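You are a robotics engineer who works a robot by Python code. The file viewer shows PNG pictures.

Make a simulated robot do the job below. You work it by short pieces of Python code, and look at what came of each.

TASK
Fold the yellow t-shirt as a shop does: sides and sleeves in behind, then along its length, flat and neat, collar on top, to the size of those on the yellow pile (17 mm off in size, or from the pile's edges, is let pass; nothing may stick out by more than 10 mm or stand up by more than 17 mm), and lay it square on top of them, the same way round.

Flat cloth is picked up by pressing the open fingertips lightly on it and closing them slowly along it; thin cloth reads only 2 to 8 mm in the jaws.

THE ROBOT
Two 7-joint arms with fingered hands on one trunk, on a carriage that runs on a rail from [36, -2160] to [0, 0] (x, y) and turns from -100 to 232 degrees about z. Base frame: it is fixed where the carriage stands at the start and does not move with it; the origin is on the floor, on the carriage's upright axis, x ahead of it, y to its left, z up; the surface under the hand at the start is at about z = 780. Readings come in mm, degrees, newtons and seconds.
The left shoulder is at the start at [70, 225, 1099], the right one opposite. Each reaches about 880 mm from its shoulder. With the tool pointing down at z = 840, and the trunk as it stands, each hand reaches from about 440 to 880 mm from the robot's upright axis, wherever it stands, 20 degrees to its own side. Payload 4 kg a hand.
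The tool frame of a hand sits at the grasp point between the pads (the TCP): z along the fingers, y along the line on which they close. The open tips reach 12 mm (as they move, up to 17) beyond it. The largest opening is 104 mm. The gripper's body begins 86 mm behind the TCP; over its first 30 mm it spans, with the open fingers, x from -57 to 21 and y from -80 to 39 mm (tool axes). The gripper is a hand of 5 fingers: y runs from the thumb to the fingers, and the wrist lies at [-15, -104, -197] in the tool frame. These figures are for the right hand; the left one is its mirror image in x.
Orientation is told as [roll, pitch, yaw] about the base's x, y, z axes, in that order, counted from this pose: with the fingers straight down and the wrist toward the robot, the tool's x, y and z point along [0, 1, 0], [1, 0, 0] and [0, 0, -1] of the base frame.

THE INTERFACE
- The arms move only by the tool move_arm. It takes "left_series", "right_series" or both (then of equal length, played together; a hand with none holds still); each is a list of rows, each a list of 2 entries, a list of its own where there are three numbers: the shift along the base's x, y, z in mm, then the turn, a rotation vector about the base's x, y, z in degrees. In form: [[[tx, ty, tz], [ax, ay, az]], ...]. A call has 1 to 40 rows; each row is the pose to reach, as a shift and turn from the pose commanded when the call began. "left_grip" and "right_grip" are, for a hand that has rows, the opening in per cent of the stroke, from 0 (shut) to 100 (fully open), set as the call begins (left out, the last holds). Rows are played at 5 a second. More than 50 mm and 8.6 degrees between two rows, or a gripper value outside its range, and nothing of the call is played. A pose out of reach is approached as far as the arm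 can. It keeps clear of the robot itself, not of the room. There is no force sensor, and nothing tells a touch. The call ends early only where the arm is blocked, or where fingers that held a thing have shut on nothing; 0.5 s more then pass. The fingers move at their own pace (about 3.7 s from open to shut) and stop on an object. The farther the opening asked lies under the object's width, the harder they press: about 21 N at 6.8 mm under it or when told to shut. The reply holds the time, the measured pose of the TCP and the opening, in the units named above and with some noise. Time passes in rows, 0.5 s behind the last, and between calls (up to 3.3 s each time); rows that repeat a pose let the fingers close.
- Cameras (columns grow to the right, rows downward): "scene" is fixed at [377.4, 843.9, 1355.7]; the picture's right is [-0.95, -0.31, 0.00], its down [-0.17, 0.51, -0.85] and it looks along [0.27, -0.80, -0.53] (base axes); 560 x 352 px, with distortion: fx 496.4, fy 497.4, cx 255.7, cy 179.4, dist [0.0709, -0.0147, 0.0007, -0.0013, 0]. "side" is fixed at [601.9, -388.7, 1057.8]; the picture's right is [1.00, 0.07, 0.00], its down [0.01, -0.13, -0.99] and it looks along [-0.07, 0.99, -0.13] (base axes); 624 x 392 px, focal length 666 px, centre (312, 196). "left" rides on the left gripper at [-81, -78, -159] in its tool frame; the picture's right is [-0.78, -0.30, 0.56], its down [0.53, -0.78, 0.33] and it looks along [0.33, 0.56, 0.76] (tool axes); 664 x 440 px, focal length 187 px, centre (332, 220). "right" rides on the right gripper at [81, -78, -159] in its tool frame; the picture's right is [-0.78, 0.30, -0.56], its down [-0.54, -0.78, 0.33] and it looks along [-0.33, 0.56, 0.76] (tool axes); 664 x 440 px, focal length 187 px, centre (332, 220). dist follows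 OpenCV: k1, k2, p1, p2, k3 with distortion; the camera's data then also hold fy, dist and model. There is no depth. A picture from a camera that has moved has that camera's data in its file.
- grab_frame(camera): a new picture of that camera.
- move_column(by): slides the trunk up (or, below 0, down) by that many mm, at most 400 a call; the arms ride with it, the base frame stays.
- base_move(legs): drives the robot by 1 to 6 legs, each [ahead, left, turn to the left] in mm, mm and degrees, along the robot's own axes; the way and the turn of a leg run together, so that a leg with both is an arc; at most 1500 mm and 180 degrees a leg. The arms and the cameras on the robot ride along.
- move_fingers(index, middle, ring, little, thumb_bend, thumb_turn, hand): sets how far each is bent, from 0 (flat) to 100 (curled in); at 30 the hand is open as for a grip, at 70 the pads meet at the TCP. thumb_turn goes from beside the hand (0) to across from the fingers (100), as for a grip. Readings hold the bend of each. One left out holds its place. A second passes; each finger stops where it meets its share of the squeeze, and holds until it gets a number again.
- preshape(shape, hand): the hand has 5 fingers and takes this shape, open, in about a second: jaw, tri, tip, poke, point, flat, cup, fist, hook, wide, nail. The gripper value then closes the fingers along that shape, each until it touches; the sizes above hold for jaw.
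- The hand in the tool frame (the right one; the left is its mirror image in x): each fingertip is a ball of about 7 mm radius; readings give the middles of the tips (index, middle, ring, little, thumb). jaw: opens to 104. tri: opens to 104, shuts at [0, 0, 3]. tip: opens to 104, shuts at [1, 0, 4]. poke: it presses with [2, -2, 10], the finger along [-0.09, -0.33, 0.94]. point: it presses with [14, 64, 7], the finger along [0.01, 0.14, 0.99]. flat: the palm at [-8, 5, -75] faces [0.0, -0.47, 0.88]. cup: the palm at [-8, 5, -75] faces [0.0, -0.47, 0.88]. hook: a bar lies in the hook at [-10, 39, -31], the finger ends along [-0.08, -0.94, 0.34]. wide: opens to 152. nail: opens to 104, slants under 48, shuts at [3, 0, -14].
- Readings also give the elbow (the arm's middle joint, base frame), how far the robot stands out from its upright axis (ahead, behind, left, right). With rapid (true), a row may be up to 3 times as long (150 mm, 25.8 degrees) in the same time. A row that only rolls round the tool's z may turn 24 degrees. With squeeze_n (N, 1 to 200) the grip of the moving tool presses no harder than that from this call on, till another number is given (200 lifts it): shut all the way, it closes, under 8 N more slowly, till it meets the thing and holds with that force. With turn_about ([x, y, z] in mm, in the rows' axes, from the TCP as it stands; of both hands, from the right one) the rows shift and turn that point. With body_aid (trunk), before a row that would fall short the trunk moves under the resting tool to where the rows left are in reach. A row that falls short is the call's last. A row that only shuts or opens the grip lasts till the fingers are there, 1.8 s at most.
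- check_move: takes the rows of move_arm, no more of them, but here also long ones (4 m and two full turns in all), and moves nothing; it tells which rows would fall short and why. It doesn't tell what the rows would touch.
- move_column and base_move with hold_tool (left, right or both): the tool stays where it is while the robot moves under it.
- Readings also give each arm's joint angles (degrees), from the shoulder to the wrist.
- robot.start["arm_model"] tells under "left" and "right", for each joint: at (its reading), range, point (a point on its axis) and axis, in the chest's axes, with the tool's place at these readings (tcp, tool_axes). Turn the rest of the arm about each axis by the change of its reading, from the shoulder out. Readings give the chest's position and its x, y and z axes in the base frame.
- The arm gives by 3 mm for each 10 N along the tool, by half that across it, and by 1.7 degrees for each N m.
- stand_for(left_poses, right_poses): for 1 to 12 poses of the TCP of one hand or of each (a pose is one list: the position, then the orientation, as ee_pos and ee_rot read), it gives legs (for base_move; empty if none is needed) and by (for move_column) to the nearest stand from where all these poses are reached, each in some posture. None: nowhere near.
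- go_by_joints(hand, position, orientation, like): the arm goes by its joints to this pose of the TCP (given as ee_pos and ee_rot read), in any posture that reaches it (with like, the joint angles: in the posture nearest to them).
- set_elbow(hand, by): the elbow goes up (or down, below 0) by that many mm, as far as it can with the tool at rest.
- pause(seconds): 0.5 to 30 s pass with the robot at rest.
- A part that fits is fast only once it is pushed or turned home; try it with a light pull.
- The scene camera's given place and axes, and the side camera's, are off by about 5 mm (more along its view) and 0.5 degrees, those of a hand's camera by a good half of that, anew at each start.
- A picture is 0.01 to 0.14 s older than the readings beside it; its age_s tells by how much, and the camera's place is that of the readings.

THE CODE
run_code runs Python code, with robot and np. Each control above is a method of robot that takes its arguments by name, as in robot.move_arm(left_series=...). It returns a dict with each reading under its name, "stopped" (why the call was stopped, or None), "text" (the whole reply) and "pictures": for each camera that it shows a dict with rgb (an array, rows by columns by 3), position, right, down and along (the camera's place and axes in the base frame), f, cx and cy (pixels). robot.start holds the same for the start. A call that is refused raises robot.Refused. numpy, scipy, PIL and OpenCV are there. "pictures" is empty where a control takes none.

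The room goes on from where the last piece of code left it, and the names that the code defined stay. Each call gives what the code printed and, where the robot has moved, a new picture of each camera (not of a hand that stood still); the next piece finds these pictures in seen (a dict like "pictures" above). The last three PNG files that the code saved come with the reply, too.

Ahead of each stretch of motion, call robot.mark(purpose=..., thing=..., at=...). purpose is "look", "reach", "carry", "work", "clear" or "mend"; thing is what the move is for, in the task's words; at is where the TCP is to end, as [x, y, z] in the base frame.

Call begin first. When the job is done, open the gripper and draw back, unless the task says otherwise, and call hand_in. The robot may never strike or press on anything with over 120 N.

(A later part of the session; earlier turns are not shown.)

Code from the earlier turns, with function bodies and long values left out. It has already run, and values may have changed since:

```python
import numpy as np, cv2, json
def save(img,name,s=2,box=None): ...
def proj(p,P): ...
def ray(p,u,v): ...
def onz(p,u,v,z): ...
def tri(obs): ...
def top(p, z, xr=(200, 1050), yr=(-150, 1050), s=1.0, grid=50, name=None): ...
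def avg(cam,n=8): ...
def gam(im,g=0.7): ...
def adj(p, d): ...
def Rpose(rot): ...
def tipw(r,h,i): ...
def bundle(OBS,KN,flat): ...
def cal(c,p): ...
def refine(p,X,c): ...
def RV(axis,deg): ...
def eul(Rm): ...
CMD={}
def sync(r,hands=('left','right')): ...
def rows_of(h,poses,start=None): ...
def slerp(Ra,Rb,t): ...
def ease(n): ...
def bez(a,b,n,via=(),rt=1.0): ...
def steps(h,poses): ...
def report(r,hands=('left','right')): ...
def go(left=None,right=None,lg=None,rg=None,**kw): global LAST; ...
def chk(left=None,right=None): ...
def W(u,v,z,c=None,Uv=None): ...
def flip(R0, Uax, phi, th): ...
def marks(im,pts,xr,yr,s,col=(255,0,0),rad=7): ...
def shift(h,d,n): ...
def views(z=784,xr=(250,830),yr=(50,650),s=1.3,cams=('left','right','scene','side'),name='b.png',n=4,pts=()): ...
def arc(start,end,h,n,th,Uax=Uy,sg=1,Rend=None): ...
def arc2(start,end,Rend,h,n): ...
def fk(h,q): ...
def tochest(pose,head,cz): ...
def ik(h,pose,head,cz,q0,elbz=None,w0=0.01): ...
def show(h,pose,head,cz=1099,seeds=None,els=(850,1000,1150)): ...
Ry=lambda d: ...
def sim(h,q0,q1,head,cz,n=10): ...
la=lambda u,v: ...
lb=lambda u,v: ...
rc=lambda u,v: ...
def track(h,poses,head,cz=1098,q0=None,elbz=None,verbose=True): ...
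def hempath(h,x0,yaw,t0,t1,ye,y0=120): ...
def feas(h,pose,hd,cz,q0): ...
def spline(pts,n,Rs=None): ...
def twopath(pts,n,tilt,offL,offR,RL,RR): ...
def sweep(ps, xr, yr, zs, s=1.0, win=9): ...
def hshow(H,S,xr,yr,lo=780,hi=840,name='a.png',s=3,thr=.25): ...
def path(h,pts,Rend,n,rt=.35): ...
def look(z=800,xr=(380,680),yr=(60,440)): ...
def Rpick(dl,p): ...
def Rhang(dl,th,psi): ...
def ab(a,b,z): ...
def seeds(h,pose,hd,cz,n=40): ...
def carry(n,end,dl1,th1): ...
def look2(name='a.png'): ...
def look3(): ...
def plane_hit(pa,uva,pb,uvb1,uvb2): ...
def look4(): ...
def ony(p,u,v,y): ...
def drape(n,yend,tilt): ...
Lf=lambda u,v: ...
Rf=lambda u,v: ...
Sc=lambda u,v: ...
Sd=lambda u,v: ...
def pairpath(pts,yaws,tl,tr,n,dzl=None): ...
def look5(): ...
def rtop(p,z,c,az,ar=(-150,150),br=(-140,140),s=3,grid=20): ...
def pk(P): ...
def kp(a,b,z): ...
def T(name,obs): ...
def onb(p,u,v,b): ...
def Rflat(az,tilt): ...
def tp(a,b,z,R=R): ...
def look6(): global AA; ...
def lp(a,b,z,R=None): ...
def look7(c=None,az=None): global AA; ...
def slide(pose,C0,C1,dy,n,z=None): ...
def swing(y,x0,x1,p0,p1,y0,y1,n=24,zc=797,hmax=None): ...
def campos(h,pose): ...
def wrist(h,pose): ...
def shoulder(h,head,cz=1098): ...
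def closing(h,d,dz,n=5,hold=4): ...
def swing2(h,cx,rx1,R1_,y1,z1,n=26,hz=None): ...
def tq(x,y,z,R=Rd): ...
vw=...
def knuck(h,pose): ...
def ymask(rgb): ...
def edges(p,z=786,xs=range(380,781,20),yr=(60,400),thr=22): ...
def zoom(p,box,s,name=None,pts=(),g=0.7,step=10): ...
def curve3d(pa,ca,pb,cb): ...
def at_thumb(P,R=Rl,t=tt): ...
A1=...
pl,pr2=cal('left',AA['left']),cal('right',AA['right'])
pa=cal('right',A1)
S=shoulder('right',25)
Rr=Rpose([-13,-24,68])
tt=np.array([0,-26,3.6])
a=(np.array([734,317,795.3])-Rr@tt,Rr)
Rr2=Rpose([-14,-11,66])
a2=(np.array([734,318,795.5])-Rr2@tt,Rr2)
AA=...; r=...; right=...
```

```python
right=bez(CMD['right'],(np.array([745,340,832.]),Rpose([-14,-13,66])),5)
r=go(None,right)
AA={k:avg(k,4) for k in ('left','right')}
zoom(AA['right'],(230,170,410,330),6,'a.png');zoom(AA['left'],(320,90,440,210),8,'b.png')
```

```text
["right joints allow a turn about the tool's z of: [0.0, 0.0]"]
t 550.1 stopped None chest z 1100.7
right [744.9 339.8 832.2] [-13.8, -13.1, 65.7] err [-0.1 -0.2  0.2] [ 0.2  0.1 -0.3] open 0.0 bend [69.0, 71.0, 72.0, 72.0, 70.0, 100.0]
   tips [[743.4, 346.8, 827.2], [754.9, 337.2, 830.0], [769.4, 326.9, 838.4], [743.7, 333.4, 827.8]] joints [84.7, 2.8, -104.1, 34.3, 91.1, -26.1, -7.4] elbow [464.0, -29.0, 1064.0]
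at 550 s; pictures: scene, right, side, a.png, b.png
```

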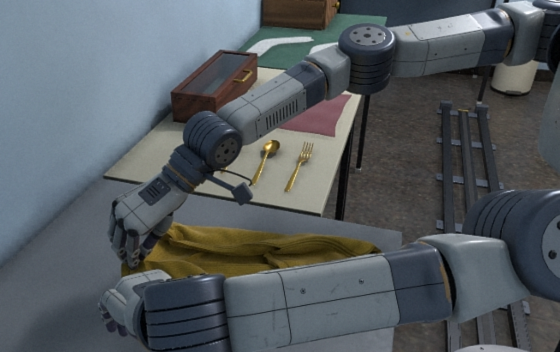

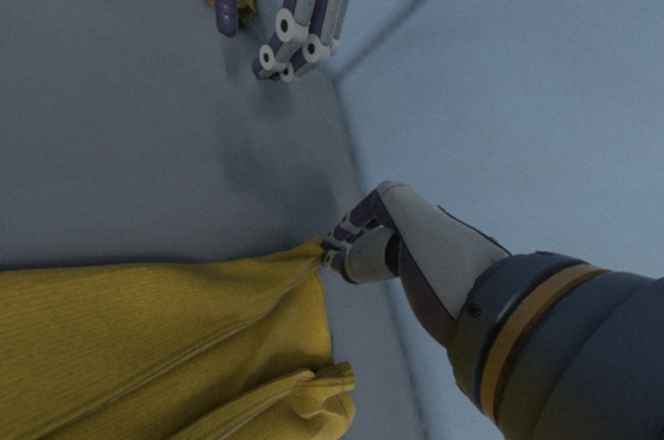

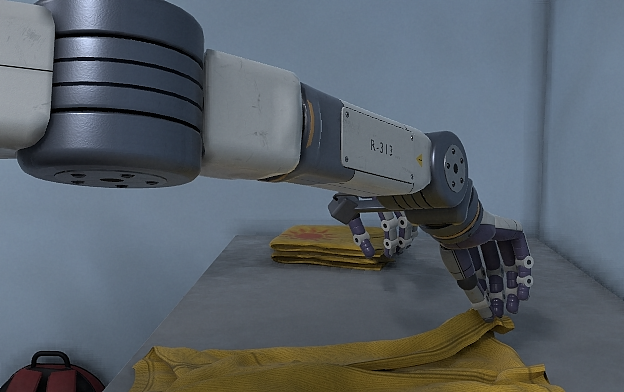

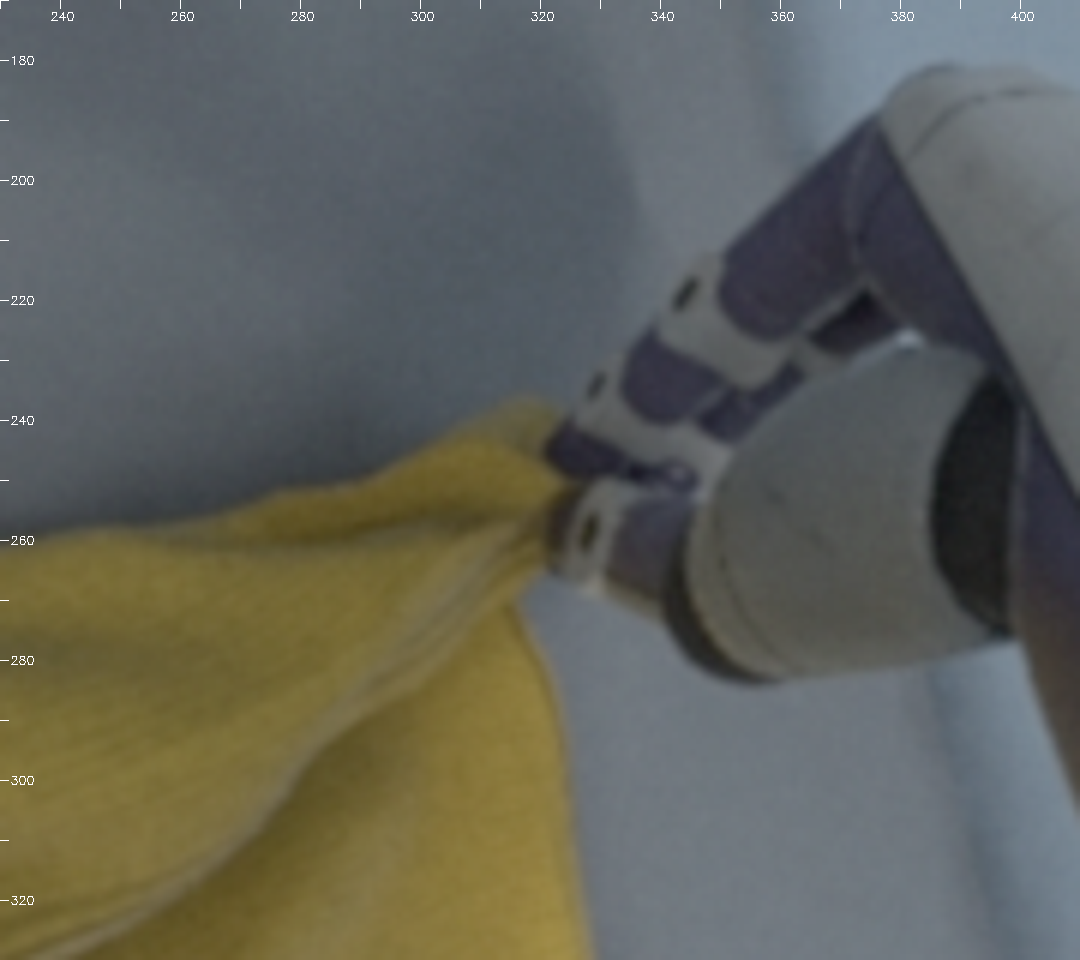

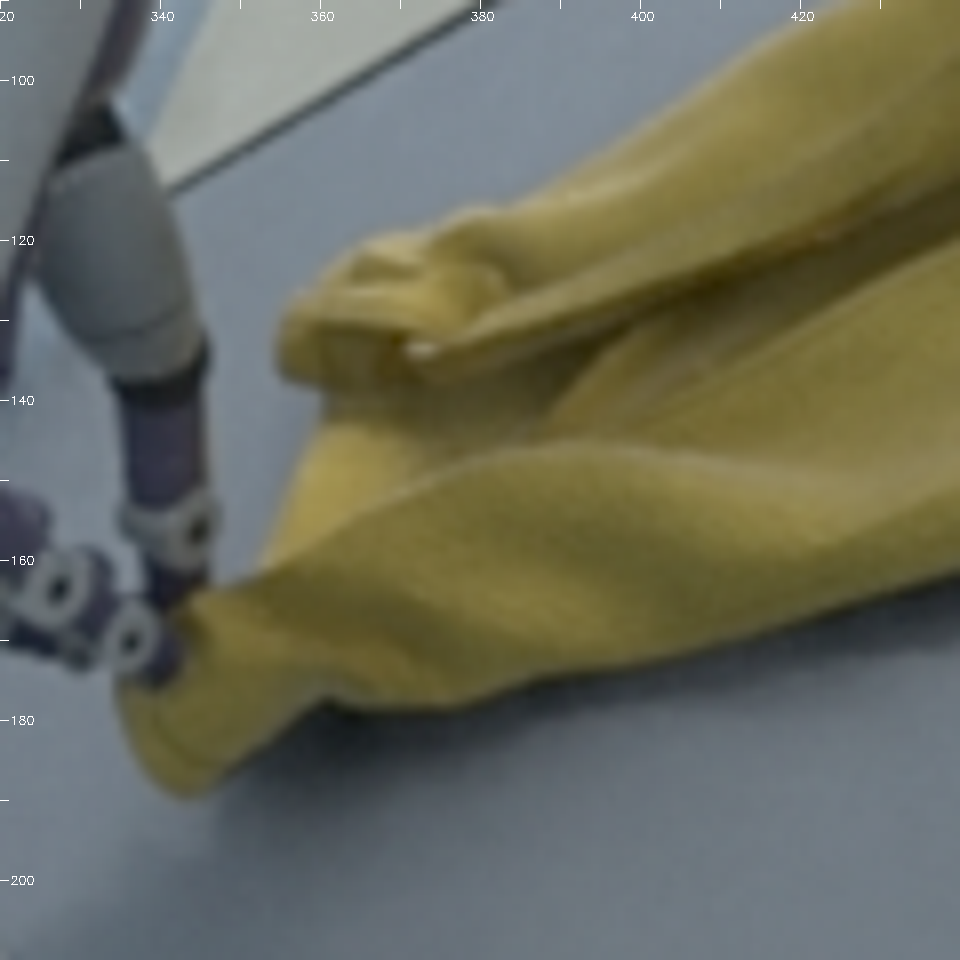

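```python
right=bez(CMD['right'],(np.array([748,354,864.]),Rpose([-14,-18,66])),5)
r=chk(None,right)
if 'every row is in reach' in r['text']:
    r=go(None,right)
    AA={k:avg(k,4) for k in ('left','right','side')}
    zoom(AA['right'],(200,170,410,380),5,'a.png');zoom(AA['left'],(300,90,440,210),8,'b.png');zoom(AA['side'],(400,250,600,392),6,'c.png')
```

```text
every row is in reach
right fingertips at the last pose, as now bent (base frame): [[747.0, 361.0, 860.0], [759.0, 351.0, 862.0], [772.0, 341.0, 870.0], [781.0, 334.0, 885.0], [747.0, 348.0, 859.0]]
["right joints allow a turn about the tool's z of: [0.0, 0.0]"]
t 551.6 stopped None chest z 1101.5
right [747.5 354.  863.4] [-14.0, -17.9, 66.2] err [-0.5  0.  -0.6] [-0.1  0.   0.2] open 0.0 bend [69.0, 71.0, 72.0, 72.0, 70.0, 100.0]
   tips [[746.1, 361.4, 858.9], [757.6, 351.6, 861.4], [771.9, 340.8, 869.5], [746.5, 347.9, 858.5]] joints [87.1, 3.5, -105.8, 36.6, 91.2, -22.1, -4.2] elbow [467.0, -32.0, 1079.0]
at 553 s; pictures: scene, right, side, a.png, b.png, c.png
```

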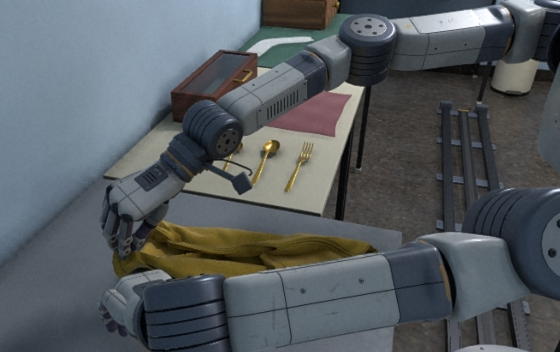

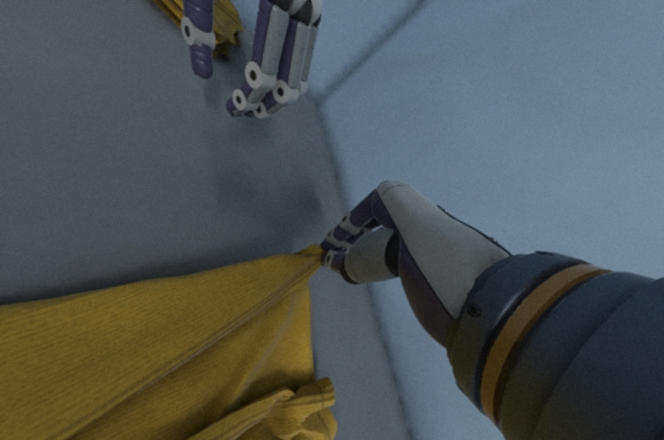

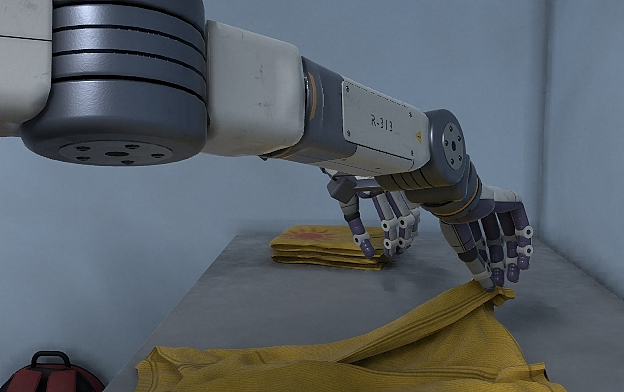

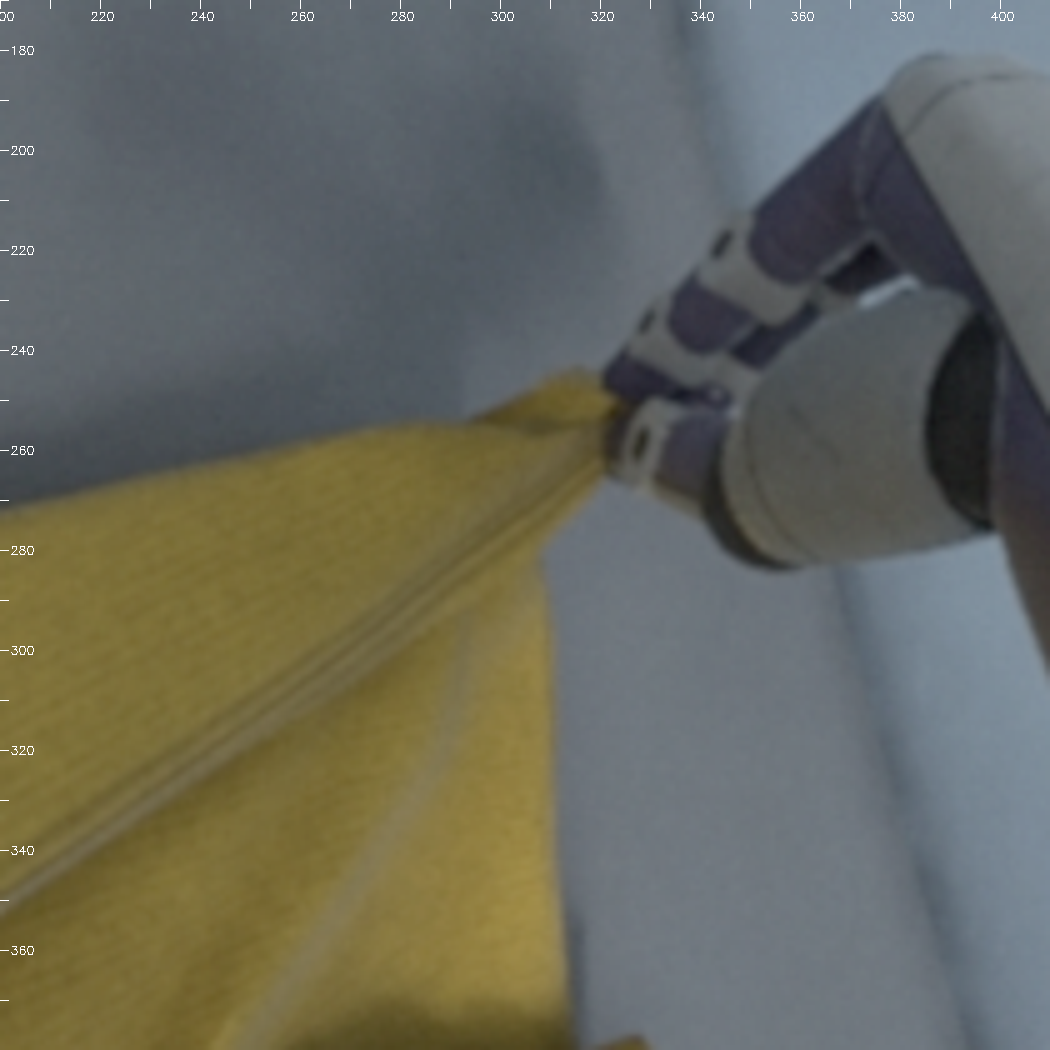

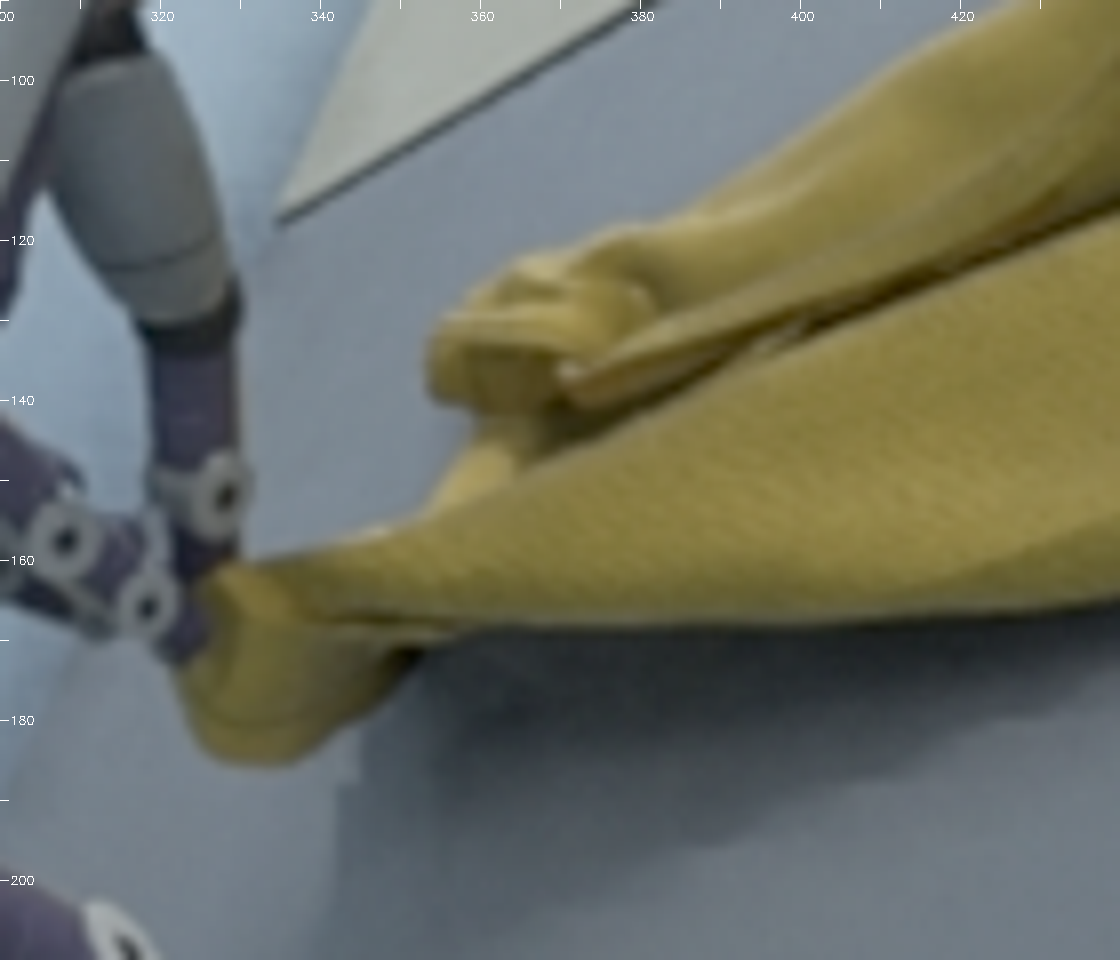

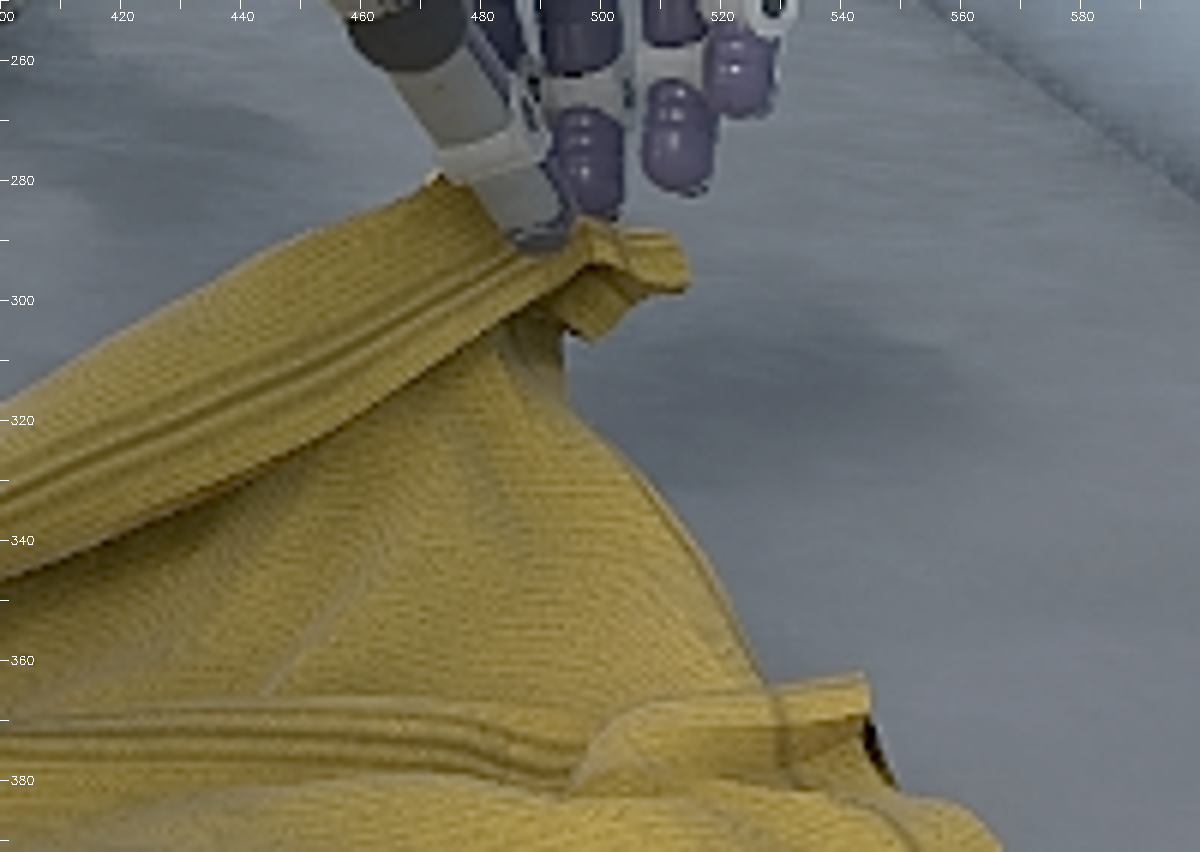

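```python
right=bez(CMD['right'],(np.array([756,305,812.]),Rpose([-14,-22,66])),8,via=[(752,322,856)])
r=chk(None,right)
if 'every row is in reach' in r['text']:
    r=go(None,right)
    AA={k:avg(k,4) for k in ('left','right','side')}
    zoom(AA['right'],(200,170,410,380),5,'a.png');vw(786,(450,820),(100,420),2.2,('left','right'),'b.png');zoom(AA['left'],(320,90,440,210),8,'c.png')
```

```text
every row is in reach
right fingertips at the last pose, as now bent (base frame): [[756.0, 313.0, 808.0], [767.0, 302.0, 810.0], [780.0, 291.0, 818.0], [788.0, 284.0, 833.0], [755.0, 299.0, 807.0]]
["right joints allow a turn about the tool's z of: [0.0, 0.0]"]
t 559.1 stopped None chest z 1100.5
right [755.4 304.7 811.3] [-13.9, -22.1, 66.1] err [-0.6 -0.3 -0.7] [0.1 0.  0.1] open 0.0 bend [69.0, 71.0, 72.0, 72.0, 70.0, 100.0]
   tips [[754.2, 312.4, 807.2], [765.6, 302.4, 809.4], [779.6, 291.1, 817.2], [754.5, 299.0, 806.0]] joints [84.1, 13.0, -110.5, 48.1, 72.6, -10.9, 15.5] elbow [485.0, -87.0, 1059.0]
at 559 s; pictures: scene, right, side, a.png, b.png, c.png
```

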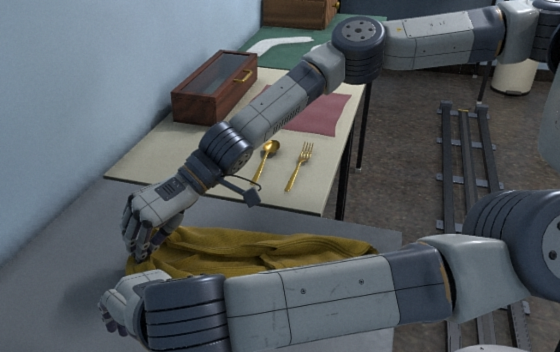

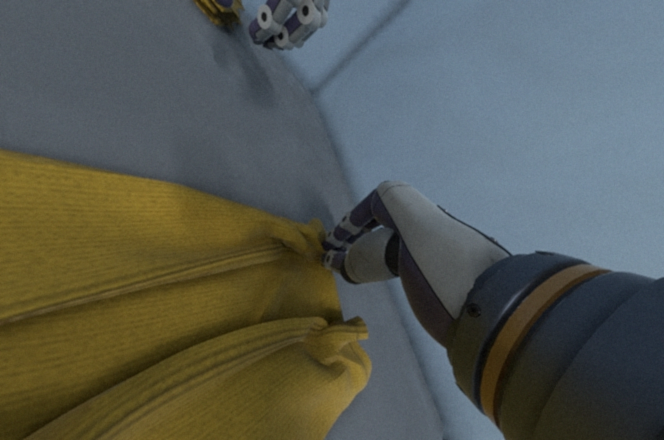

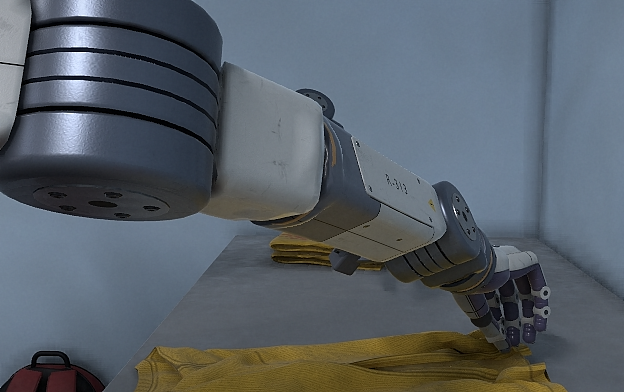

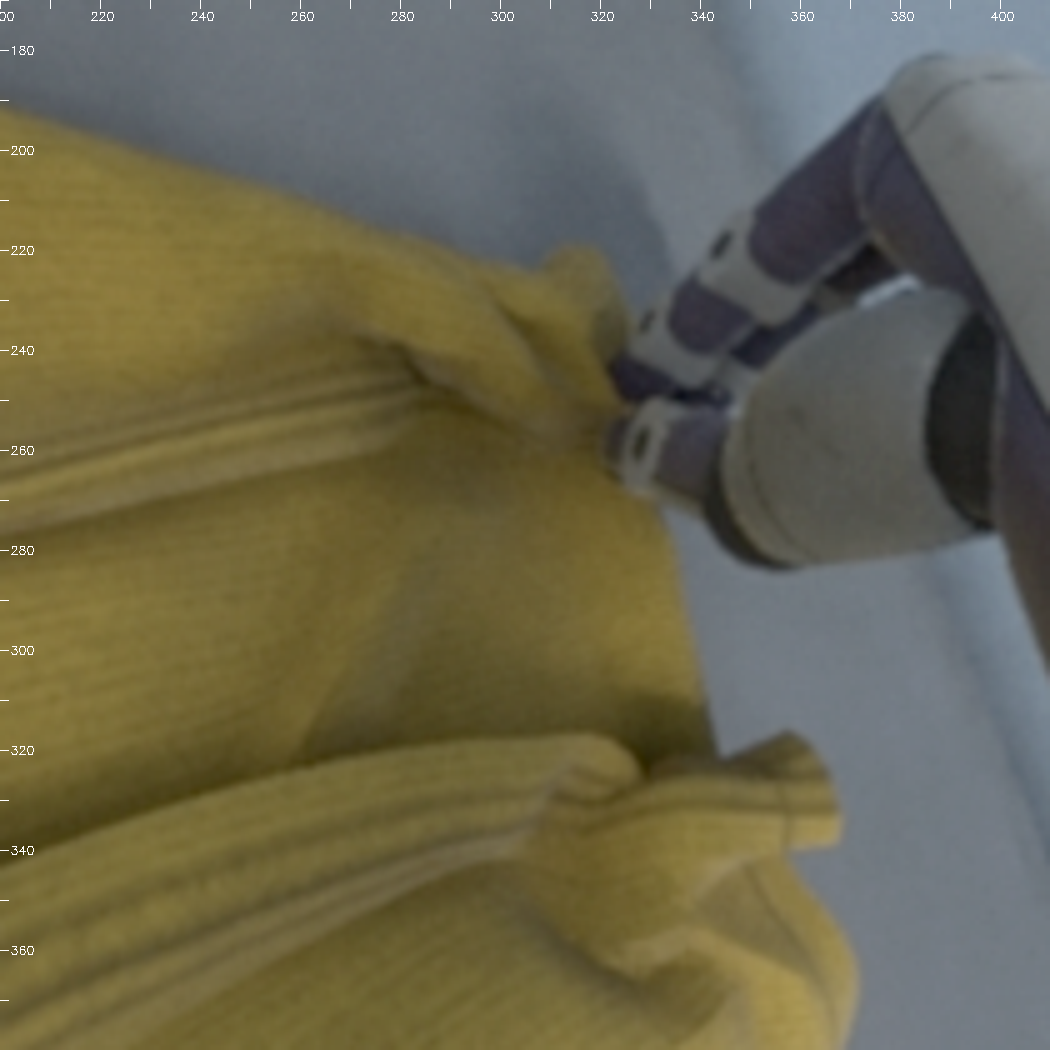

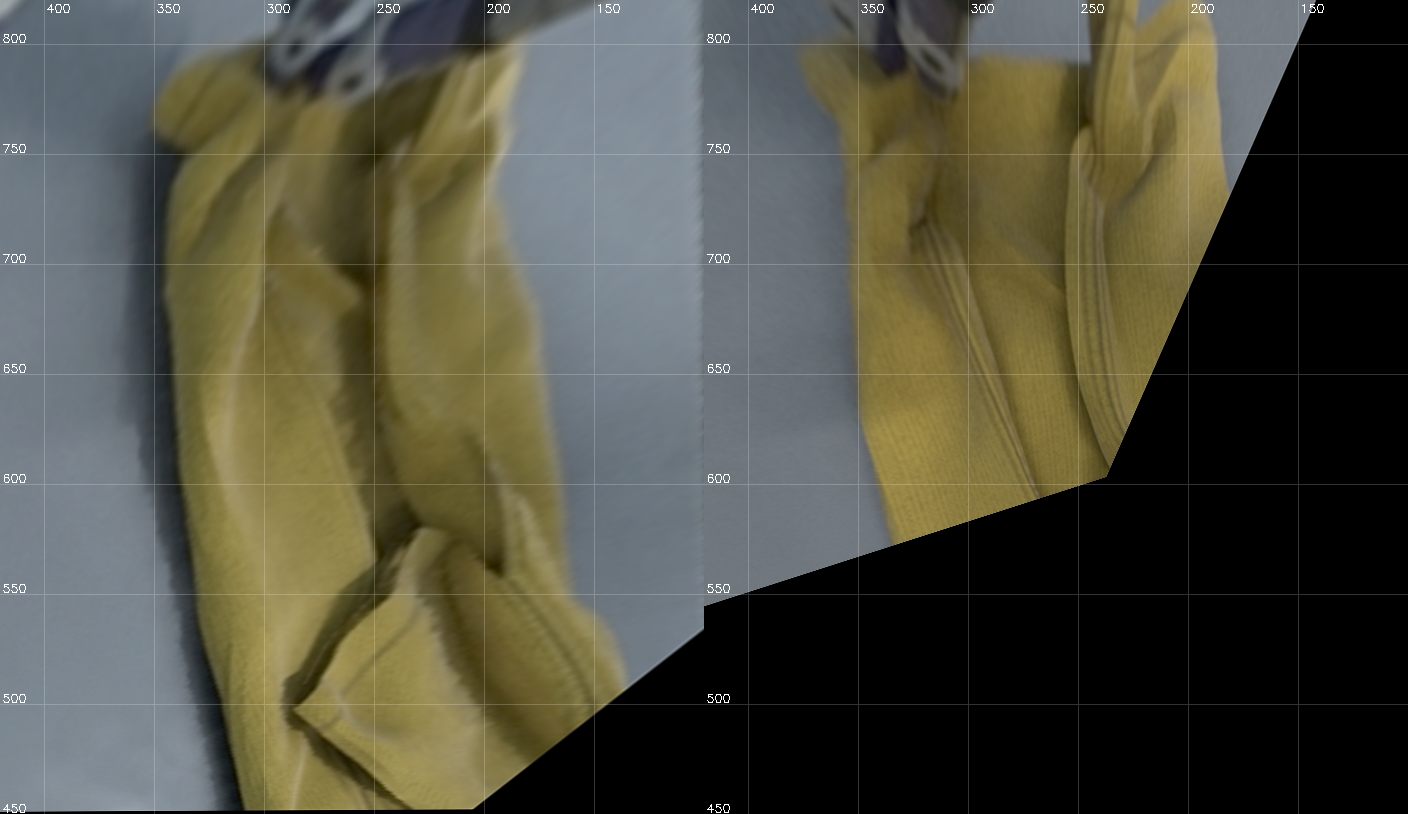

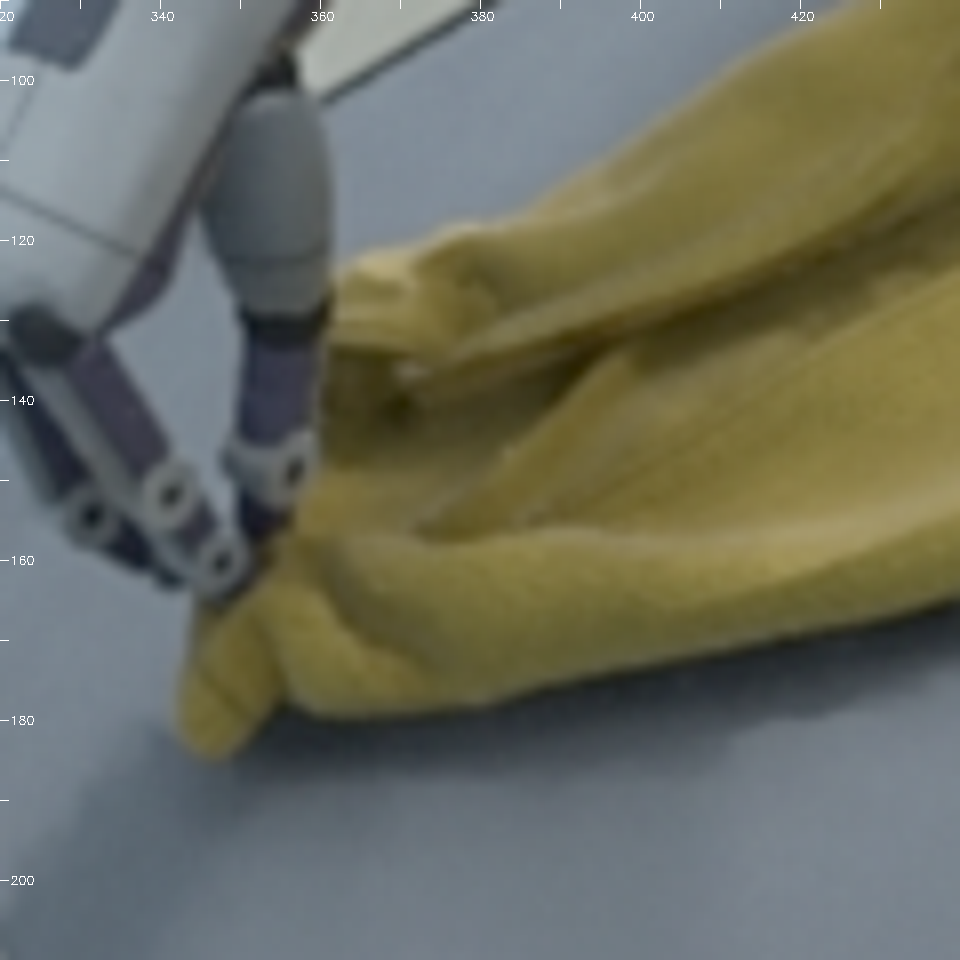

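```python
a=(np.array([754,329,802.]),Rpose([-14,-14,66]))
right=bez(CMD['right'],a,5,via=[(755,322,812)])
r=chk(None,right)
if 'every row is in reach' in r['text']:
    r=go(None,right)
    p,R=CMD['right']
    right=[(p+np.array([-1,-1,0.7])*i,R) for i in range(1,6)]
    right+=bez(right[-1],(np.array([752,232,858.]),Rpose([-10,-14,66])),9,via=[(748,318,850),(750,270,868)])
    robot.mark(purpose='mend',thing='right hem corner of the yellow t-shirt',at=[760,230,805])
    r=go(None,right,rg=28)
    AA={k:avg(k,8) for k in ('left','right','side','scene')}
    zoom(AA['right'],(180,140,400,360),5,'a.png');vw(786,(450,820),(100,420),2.2,('left','right'),'b.png');zoom(AA['left'],(320,90,440,210),8,'c.png')
```

```text
every row is in reach
right fingertips at the last pose, as now bent (base frame): [[753.0, 336.0, 797.0], [765.0, 326.0, 800.0], [778.0, 316.0, 808.0], [787.0, 310.0, 823.0], [753.0, 322.0, 797.0]]
["right joints allow a turn about the tool's z of: [0.0, 0.0]"]
t 560.6 stopped None chest z 1100.5
right [753.5 329.2 801.9] [-14.2, -14.1, 66.2] err [-0.5  0.2 -0.1] [ 0.  -0.2  0.2] open 0.0 bend [69.0, 71.0, 72.0, 72.0, 70.0, 100.0]
   tips [[752.0, 336.3, 797.0], [763.6, 326.7, 799.8], [778.1, 316.4, 808.2], [752.4, 322.8, 797.4]] joints [81.3, 3.0, -103.5, 31.6, 93.9, -22.5, -13.1] elbow [462.0, -31.0, 1044.0]
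["right joints allow a turn about the tool's z of: [0.0, 0.0]"]
t 563.8 stopped None chest z 1101.0
right [752.  231.6 858.3] [-10.3, -14.0, 65.9] err [ 0.  -0.4  0.3] [-0.1 -0.3 -0.2] open 28.7 bend [59.0, 59.0, 59.0, 59.0, 59.0, 100.0]
   tips [[755.7, 254.7, 858.9], [771.3, 246.8, 862.1], [785.0, 238.8, 868.9], [744.7, 211.7, 850.6]] joints [90.8, 24.8, -107.2, 60.8, 91.1, -24.1, -2.8] elbow [499.0, -154.0, 1100.0]
at 564 s; pictures: scene, right, side, a.png, b.png, c.png
```

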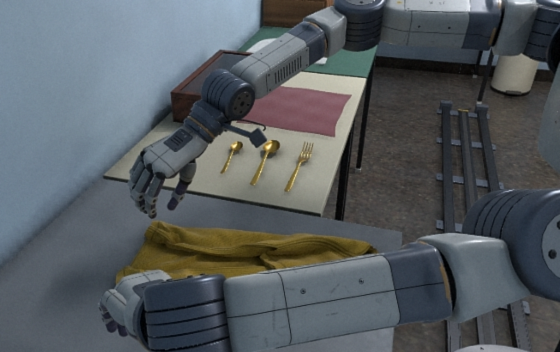

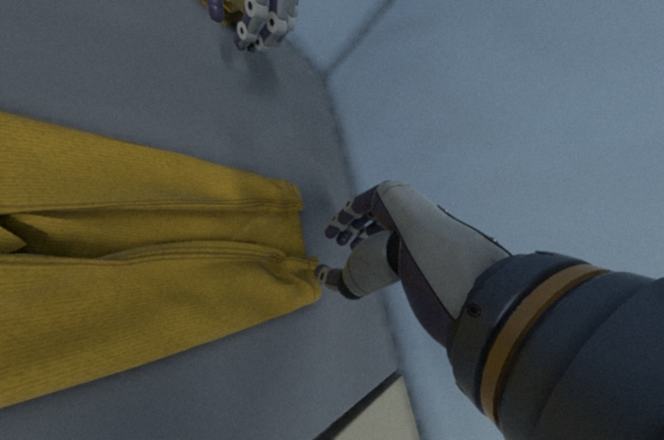

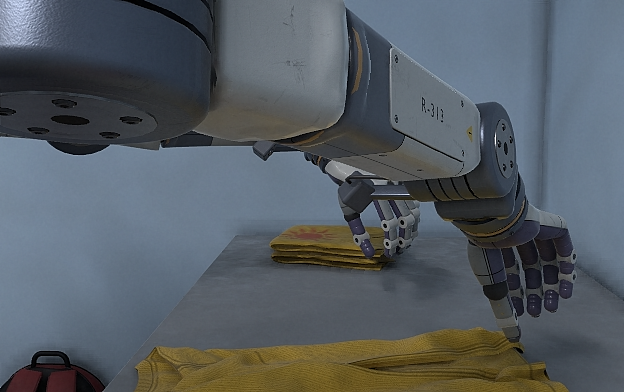

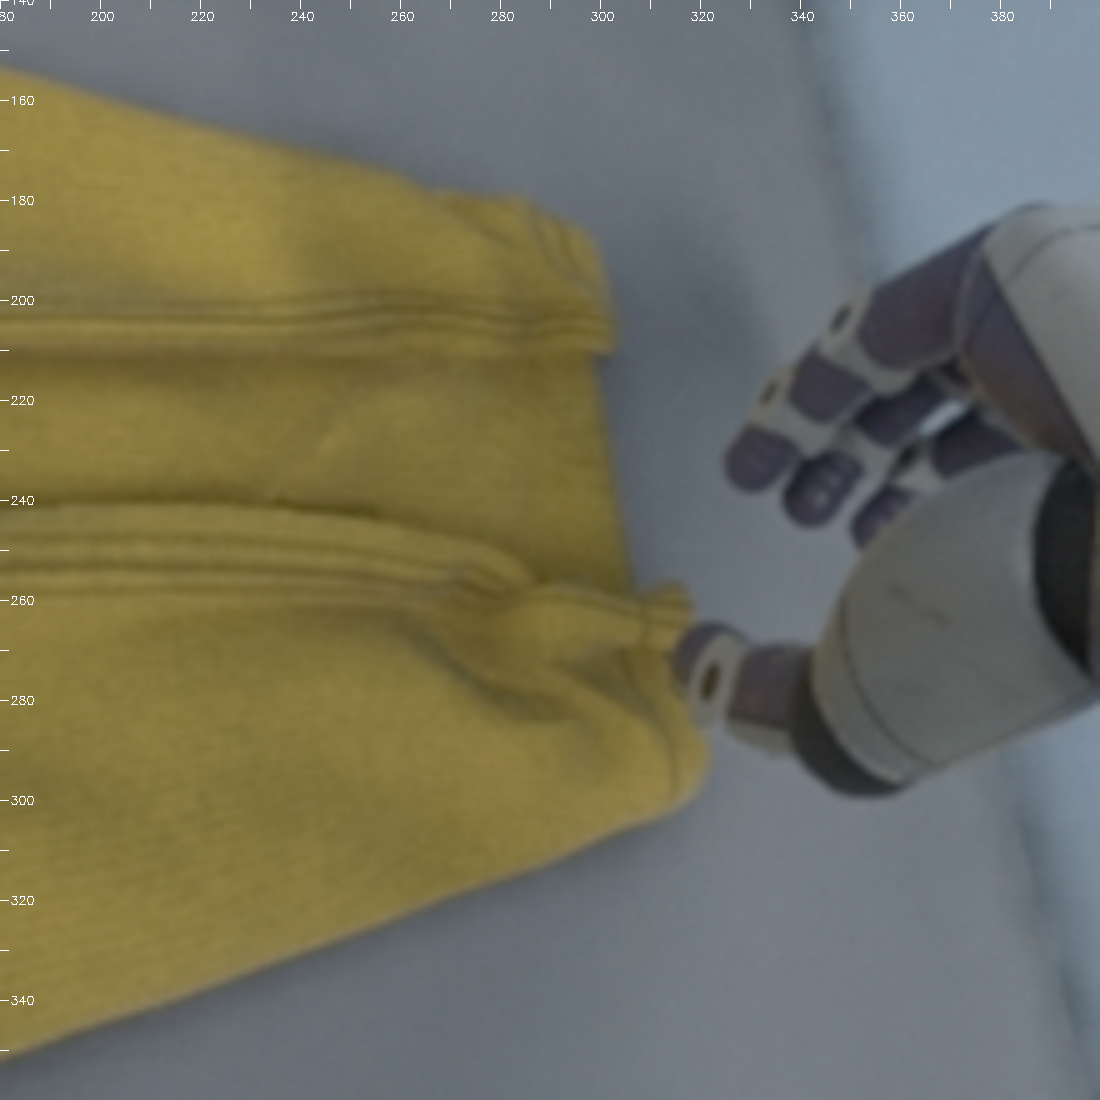

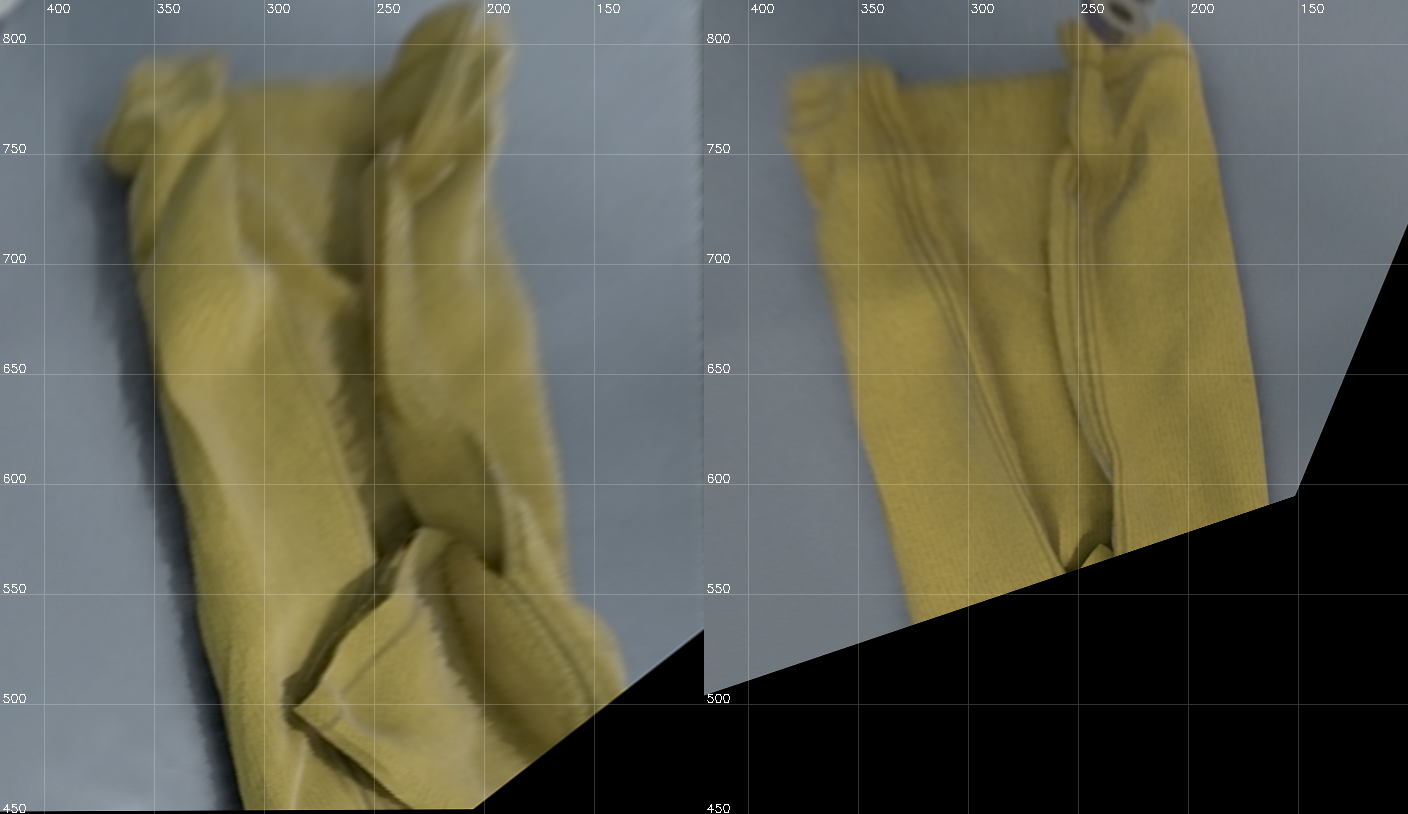

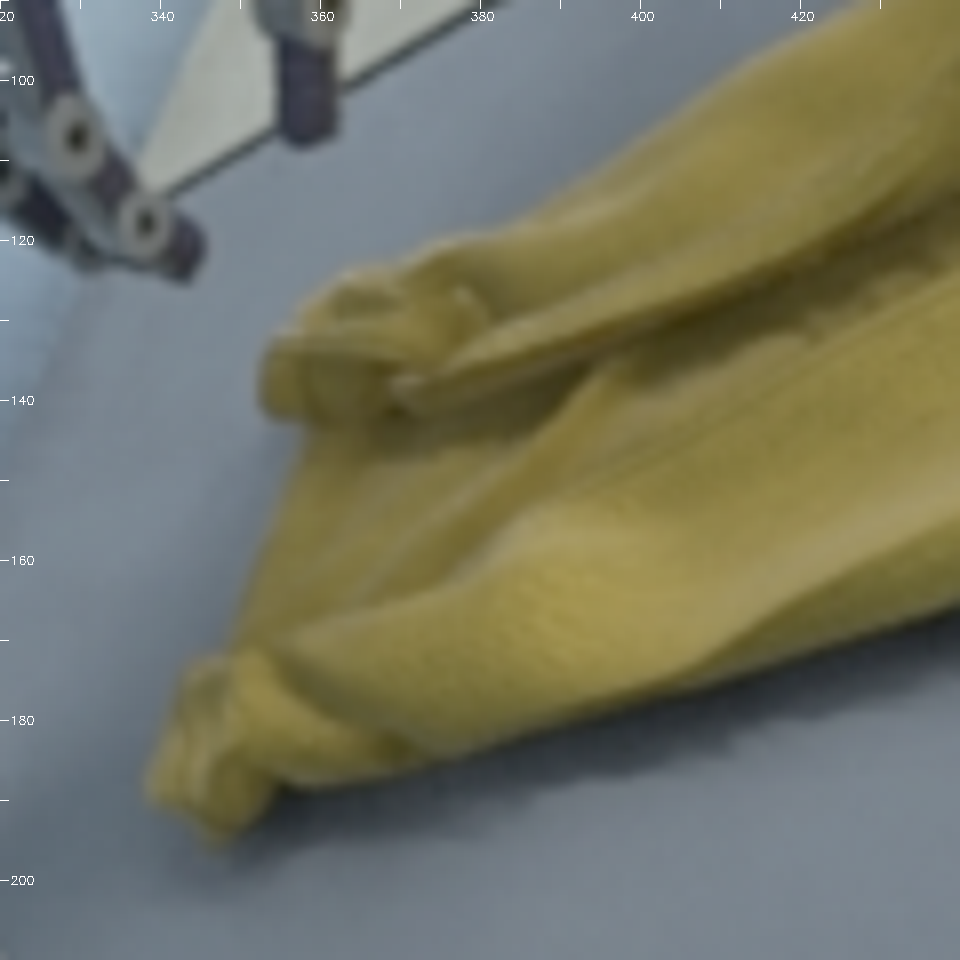

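```python
pl,pr=cal('left',AA['left']),cal('right',AA['right'])
print(tri([(pl,352.5,136),(pr,318,263)]))
print(tri([(pl,354,142),(pr,315,257)]))
cl=[(354,133),(360,132.5),(366,133),(371,134.5),(380,133),(395,127),(410,120)]
cr=[(317,265),(310,264),(300,262),(291,259),(283,258),(270,256),(250,255),(220,254),(190,254)]
for e,P in curve3d(pl,cl,pr,cr): print(round(e,1),P.round())
print('lip')
cl=[(355,142.5),(362,143),(368,142),(373,142),(385,139),(400,132),(415,124)]
cr=[(316,257),(307,259),(296,257),(287,255),(280,249),(260,244),(235,240),(200,241),(180,242)]
for e,P in curve3d(pl,cl,pr,cr): print(round(e,1),P.round())
zoom(AA['side'],(440,300,600,392),7,'c.png');
```

```text
(array([785.41565185, 238.8266998 , 808.23554641]), [array([0.8, 0.1]), array([ 1.2, -0.5])])
(array([785.43444656, 248.4347412 , 801.23790621]), [array([-0.2, -0. ]), array([-0.3,  0.1])])
2.6 [780. 235. 811.]
0.0 [767. 236. 808.]
0.0 [753. 239. 804.]
0.0 [741. 243. 799.]
0.0 [721. 244. 796.]
0.0 [689. 242. 796.]
0.1 [662. 239. 796.]
lip
0.0 [784. 248. 799.]
0.0 [769. 249. 792.]
0.0 [753. 250. 790.]
0.1 [736. 257. 792.]
0.0 [707. 259. 791.]
0.2 [676. 256. 793.]
0.1 [650. 250. 794.]
at 564 s; pictures: c.png
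```

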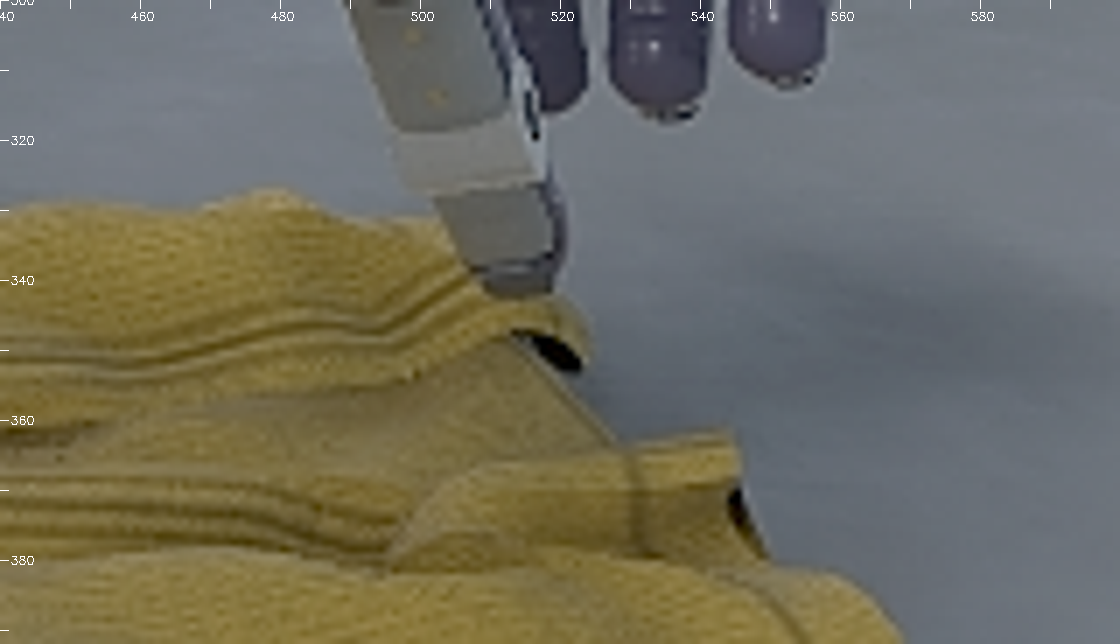

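```python
Rr=Rpose([-10,-8,72]); P=np.array([768,238,802.])
right=bez(CMD['right'],(P,Rr),7,via=[P+np.array([-2,0,30])])
r=chk(None,right)
if 'every row is in reach' in r['text']:
    r=go(None,right)
    A1=avg('right',2)
    r=go(None,[(P,Rr)]*8,rg=0)
    right=bez(CMD['right'],(np.array([766,230,858.]),Rpose([-10,-6,72])),7,via=[(768,226,830)])
    r=go(None,right)
    AA={k:avg(k,4) for k in ('left','right','side')}
    zoom(AA['right'],(180,140,400,360),5,'a.png');zoom(AA['side'],(400,270,600,392),6,'b.png');zoom(AA['left'],(300,70,440,210),7,'c.png')
```

```text
every row is in reach
right fingertips at the last pose, as now bent (base frame): [[770.0, 261.0, 800.0], [786.0, 255.0, 803.0], [801.0, 249.0, 810.0], [813.0, 245.0, 824.0], [762.0, 216.0, 796.0]]
["right joints allow a turn about the tool's z of: [0.0, -10.0]"]
t 565.6 stopped None chest z 1101.0
right [767.9 237.8 801.4] [-9.9, -8.3, 71.8] err [-0.1 -0.2 -0.6] [ 0.3  0.  -0.2] open 28.8 bend [59.0, 59.0, 59.0, 59.0, 59.0, 100.0]
   tips [[769.2, 261.1, 799.8], [785.6, 255.2, 802.9], [800.3, 249.3, 809.8], [762.4, 216.6, 795.8]] joints [80.6, 16.1, -94.4, 39.5, 105.3, -34.0, -35.2] elbow [487.0, -104.0, 1045.0]
["right joints allow a turn about the tool's z of: [0.0, -10.0]"]
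t 568.7 stopped None chest z 1101.0
right [767.9 237.8 801.7] [-9.9, -8.3, 71.8] err [-0.1 -0.2 -0.3] [ 0.3  0.  -0.2] open 0.0 bend [70.0, 71.0, 72.0, 72.0, 70.0, 100.0]
   tips [[763.0, 243.3, 797.0], [779.2, 235.7, 799.8], [794.6, 229.1, 806.7], [766.4, 231.4, 797.9]] joints [80.6, 16.1, -94.5, 39.6, 105.2, -33.9, -35.0] elbow [487.0, -104.0, 1045.0]
["right joints allow a turn about the tool's z of: [10.0, -20.0]"]
t 570.5 stopped None chest z 1100.3
right [766.4 229.7 857.7] [-9.8, -6.0, 71.8] err [ 0.4 -0.3 -0.3] [ 0.1  0.2 -0.2] open 0.0 bend [70.0, 71.0, 72.0, 72.0, 70.0, 100.0]
   tips [[761.4, 235.1, 852.9], [777.7, 227.6, 855.8], [793.2, 221.2, 862.6], [764.9, 223.2, 854.1]] joints [87.6, 18.4, -98.0, 44.4, 105.4, -39.2, -29.5] elbow [494.0, -116.0, 1084.0]
at 571 s; pictures: scene, right, side, a.png, b.png, c.png
```

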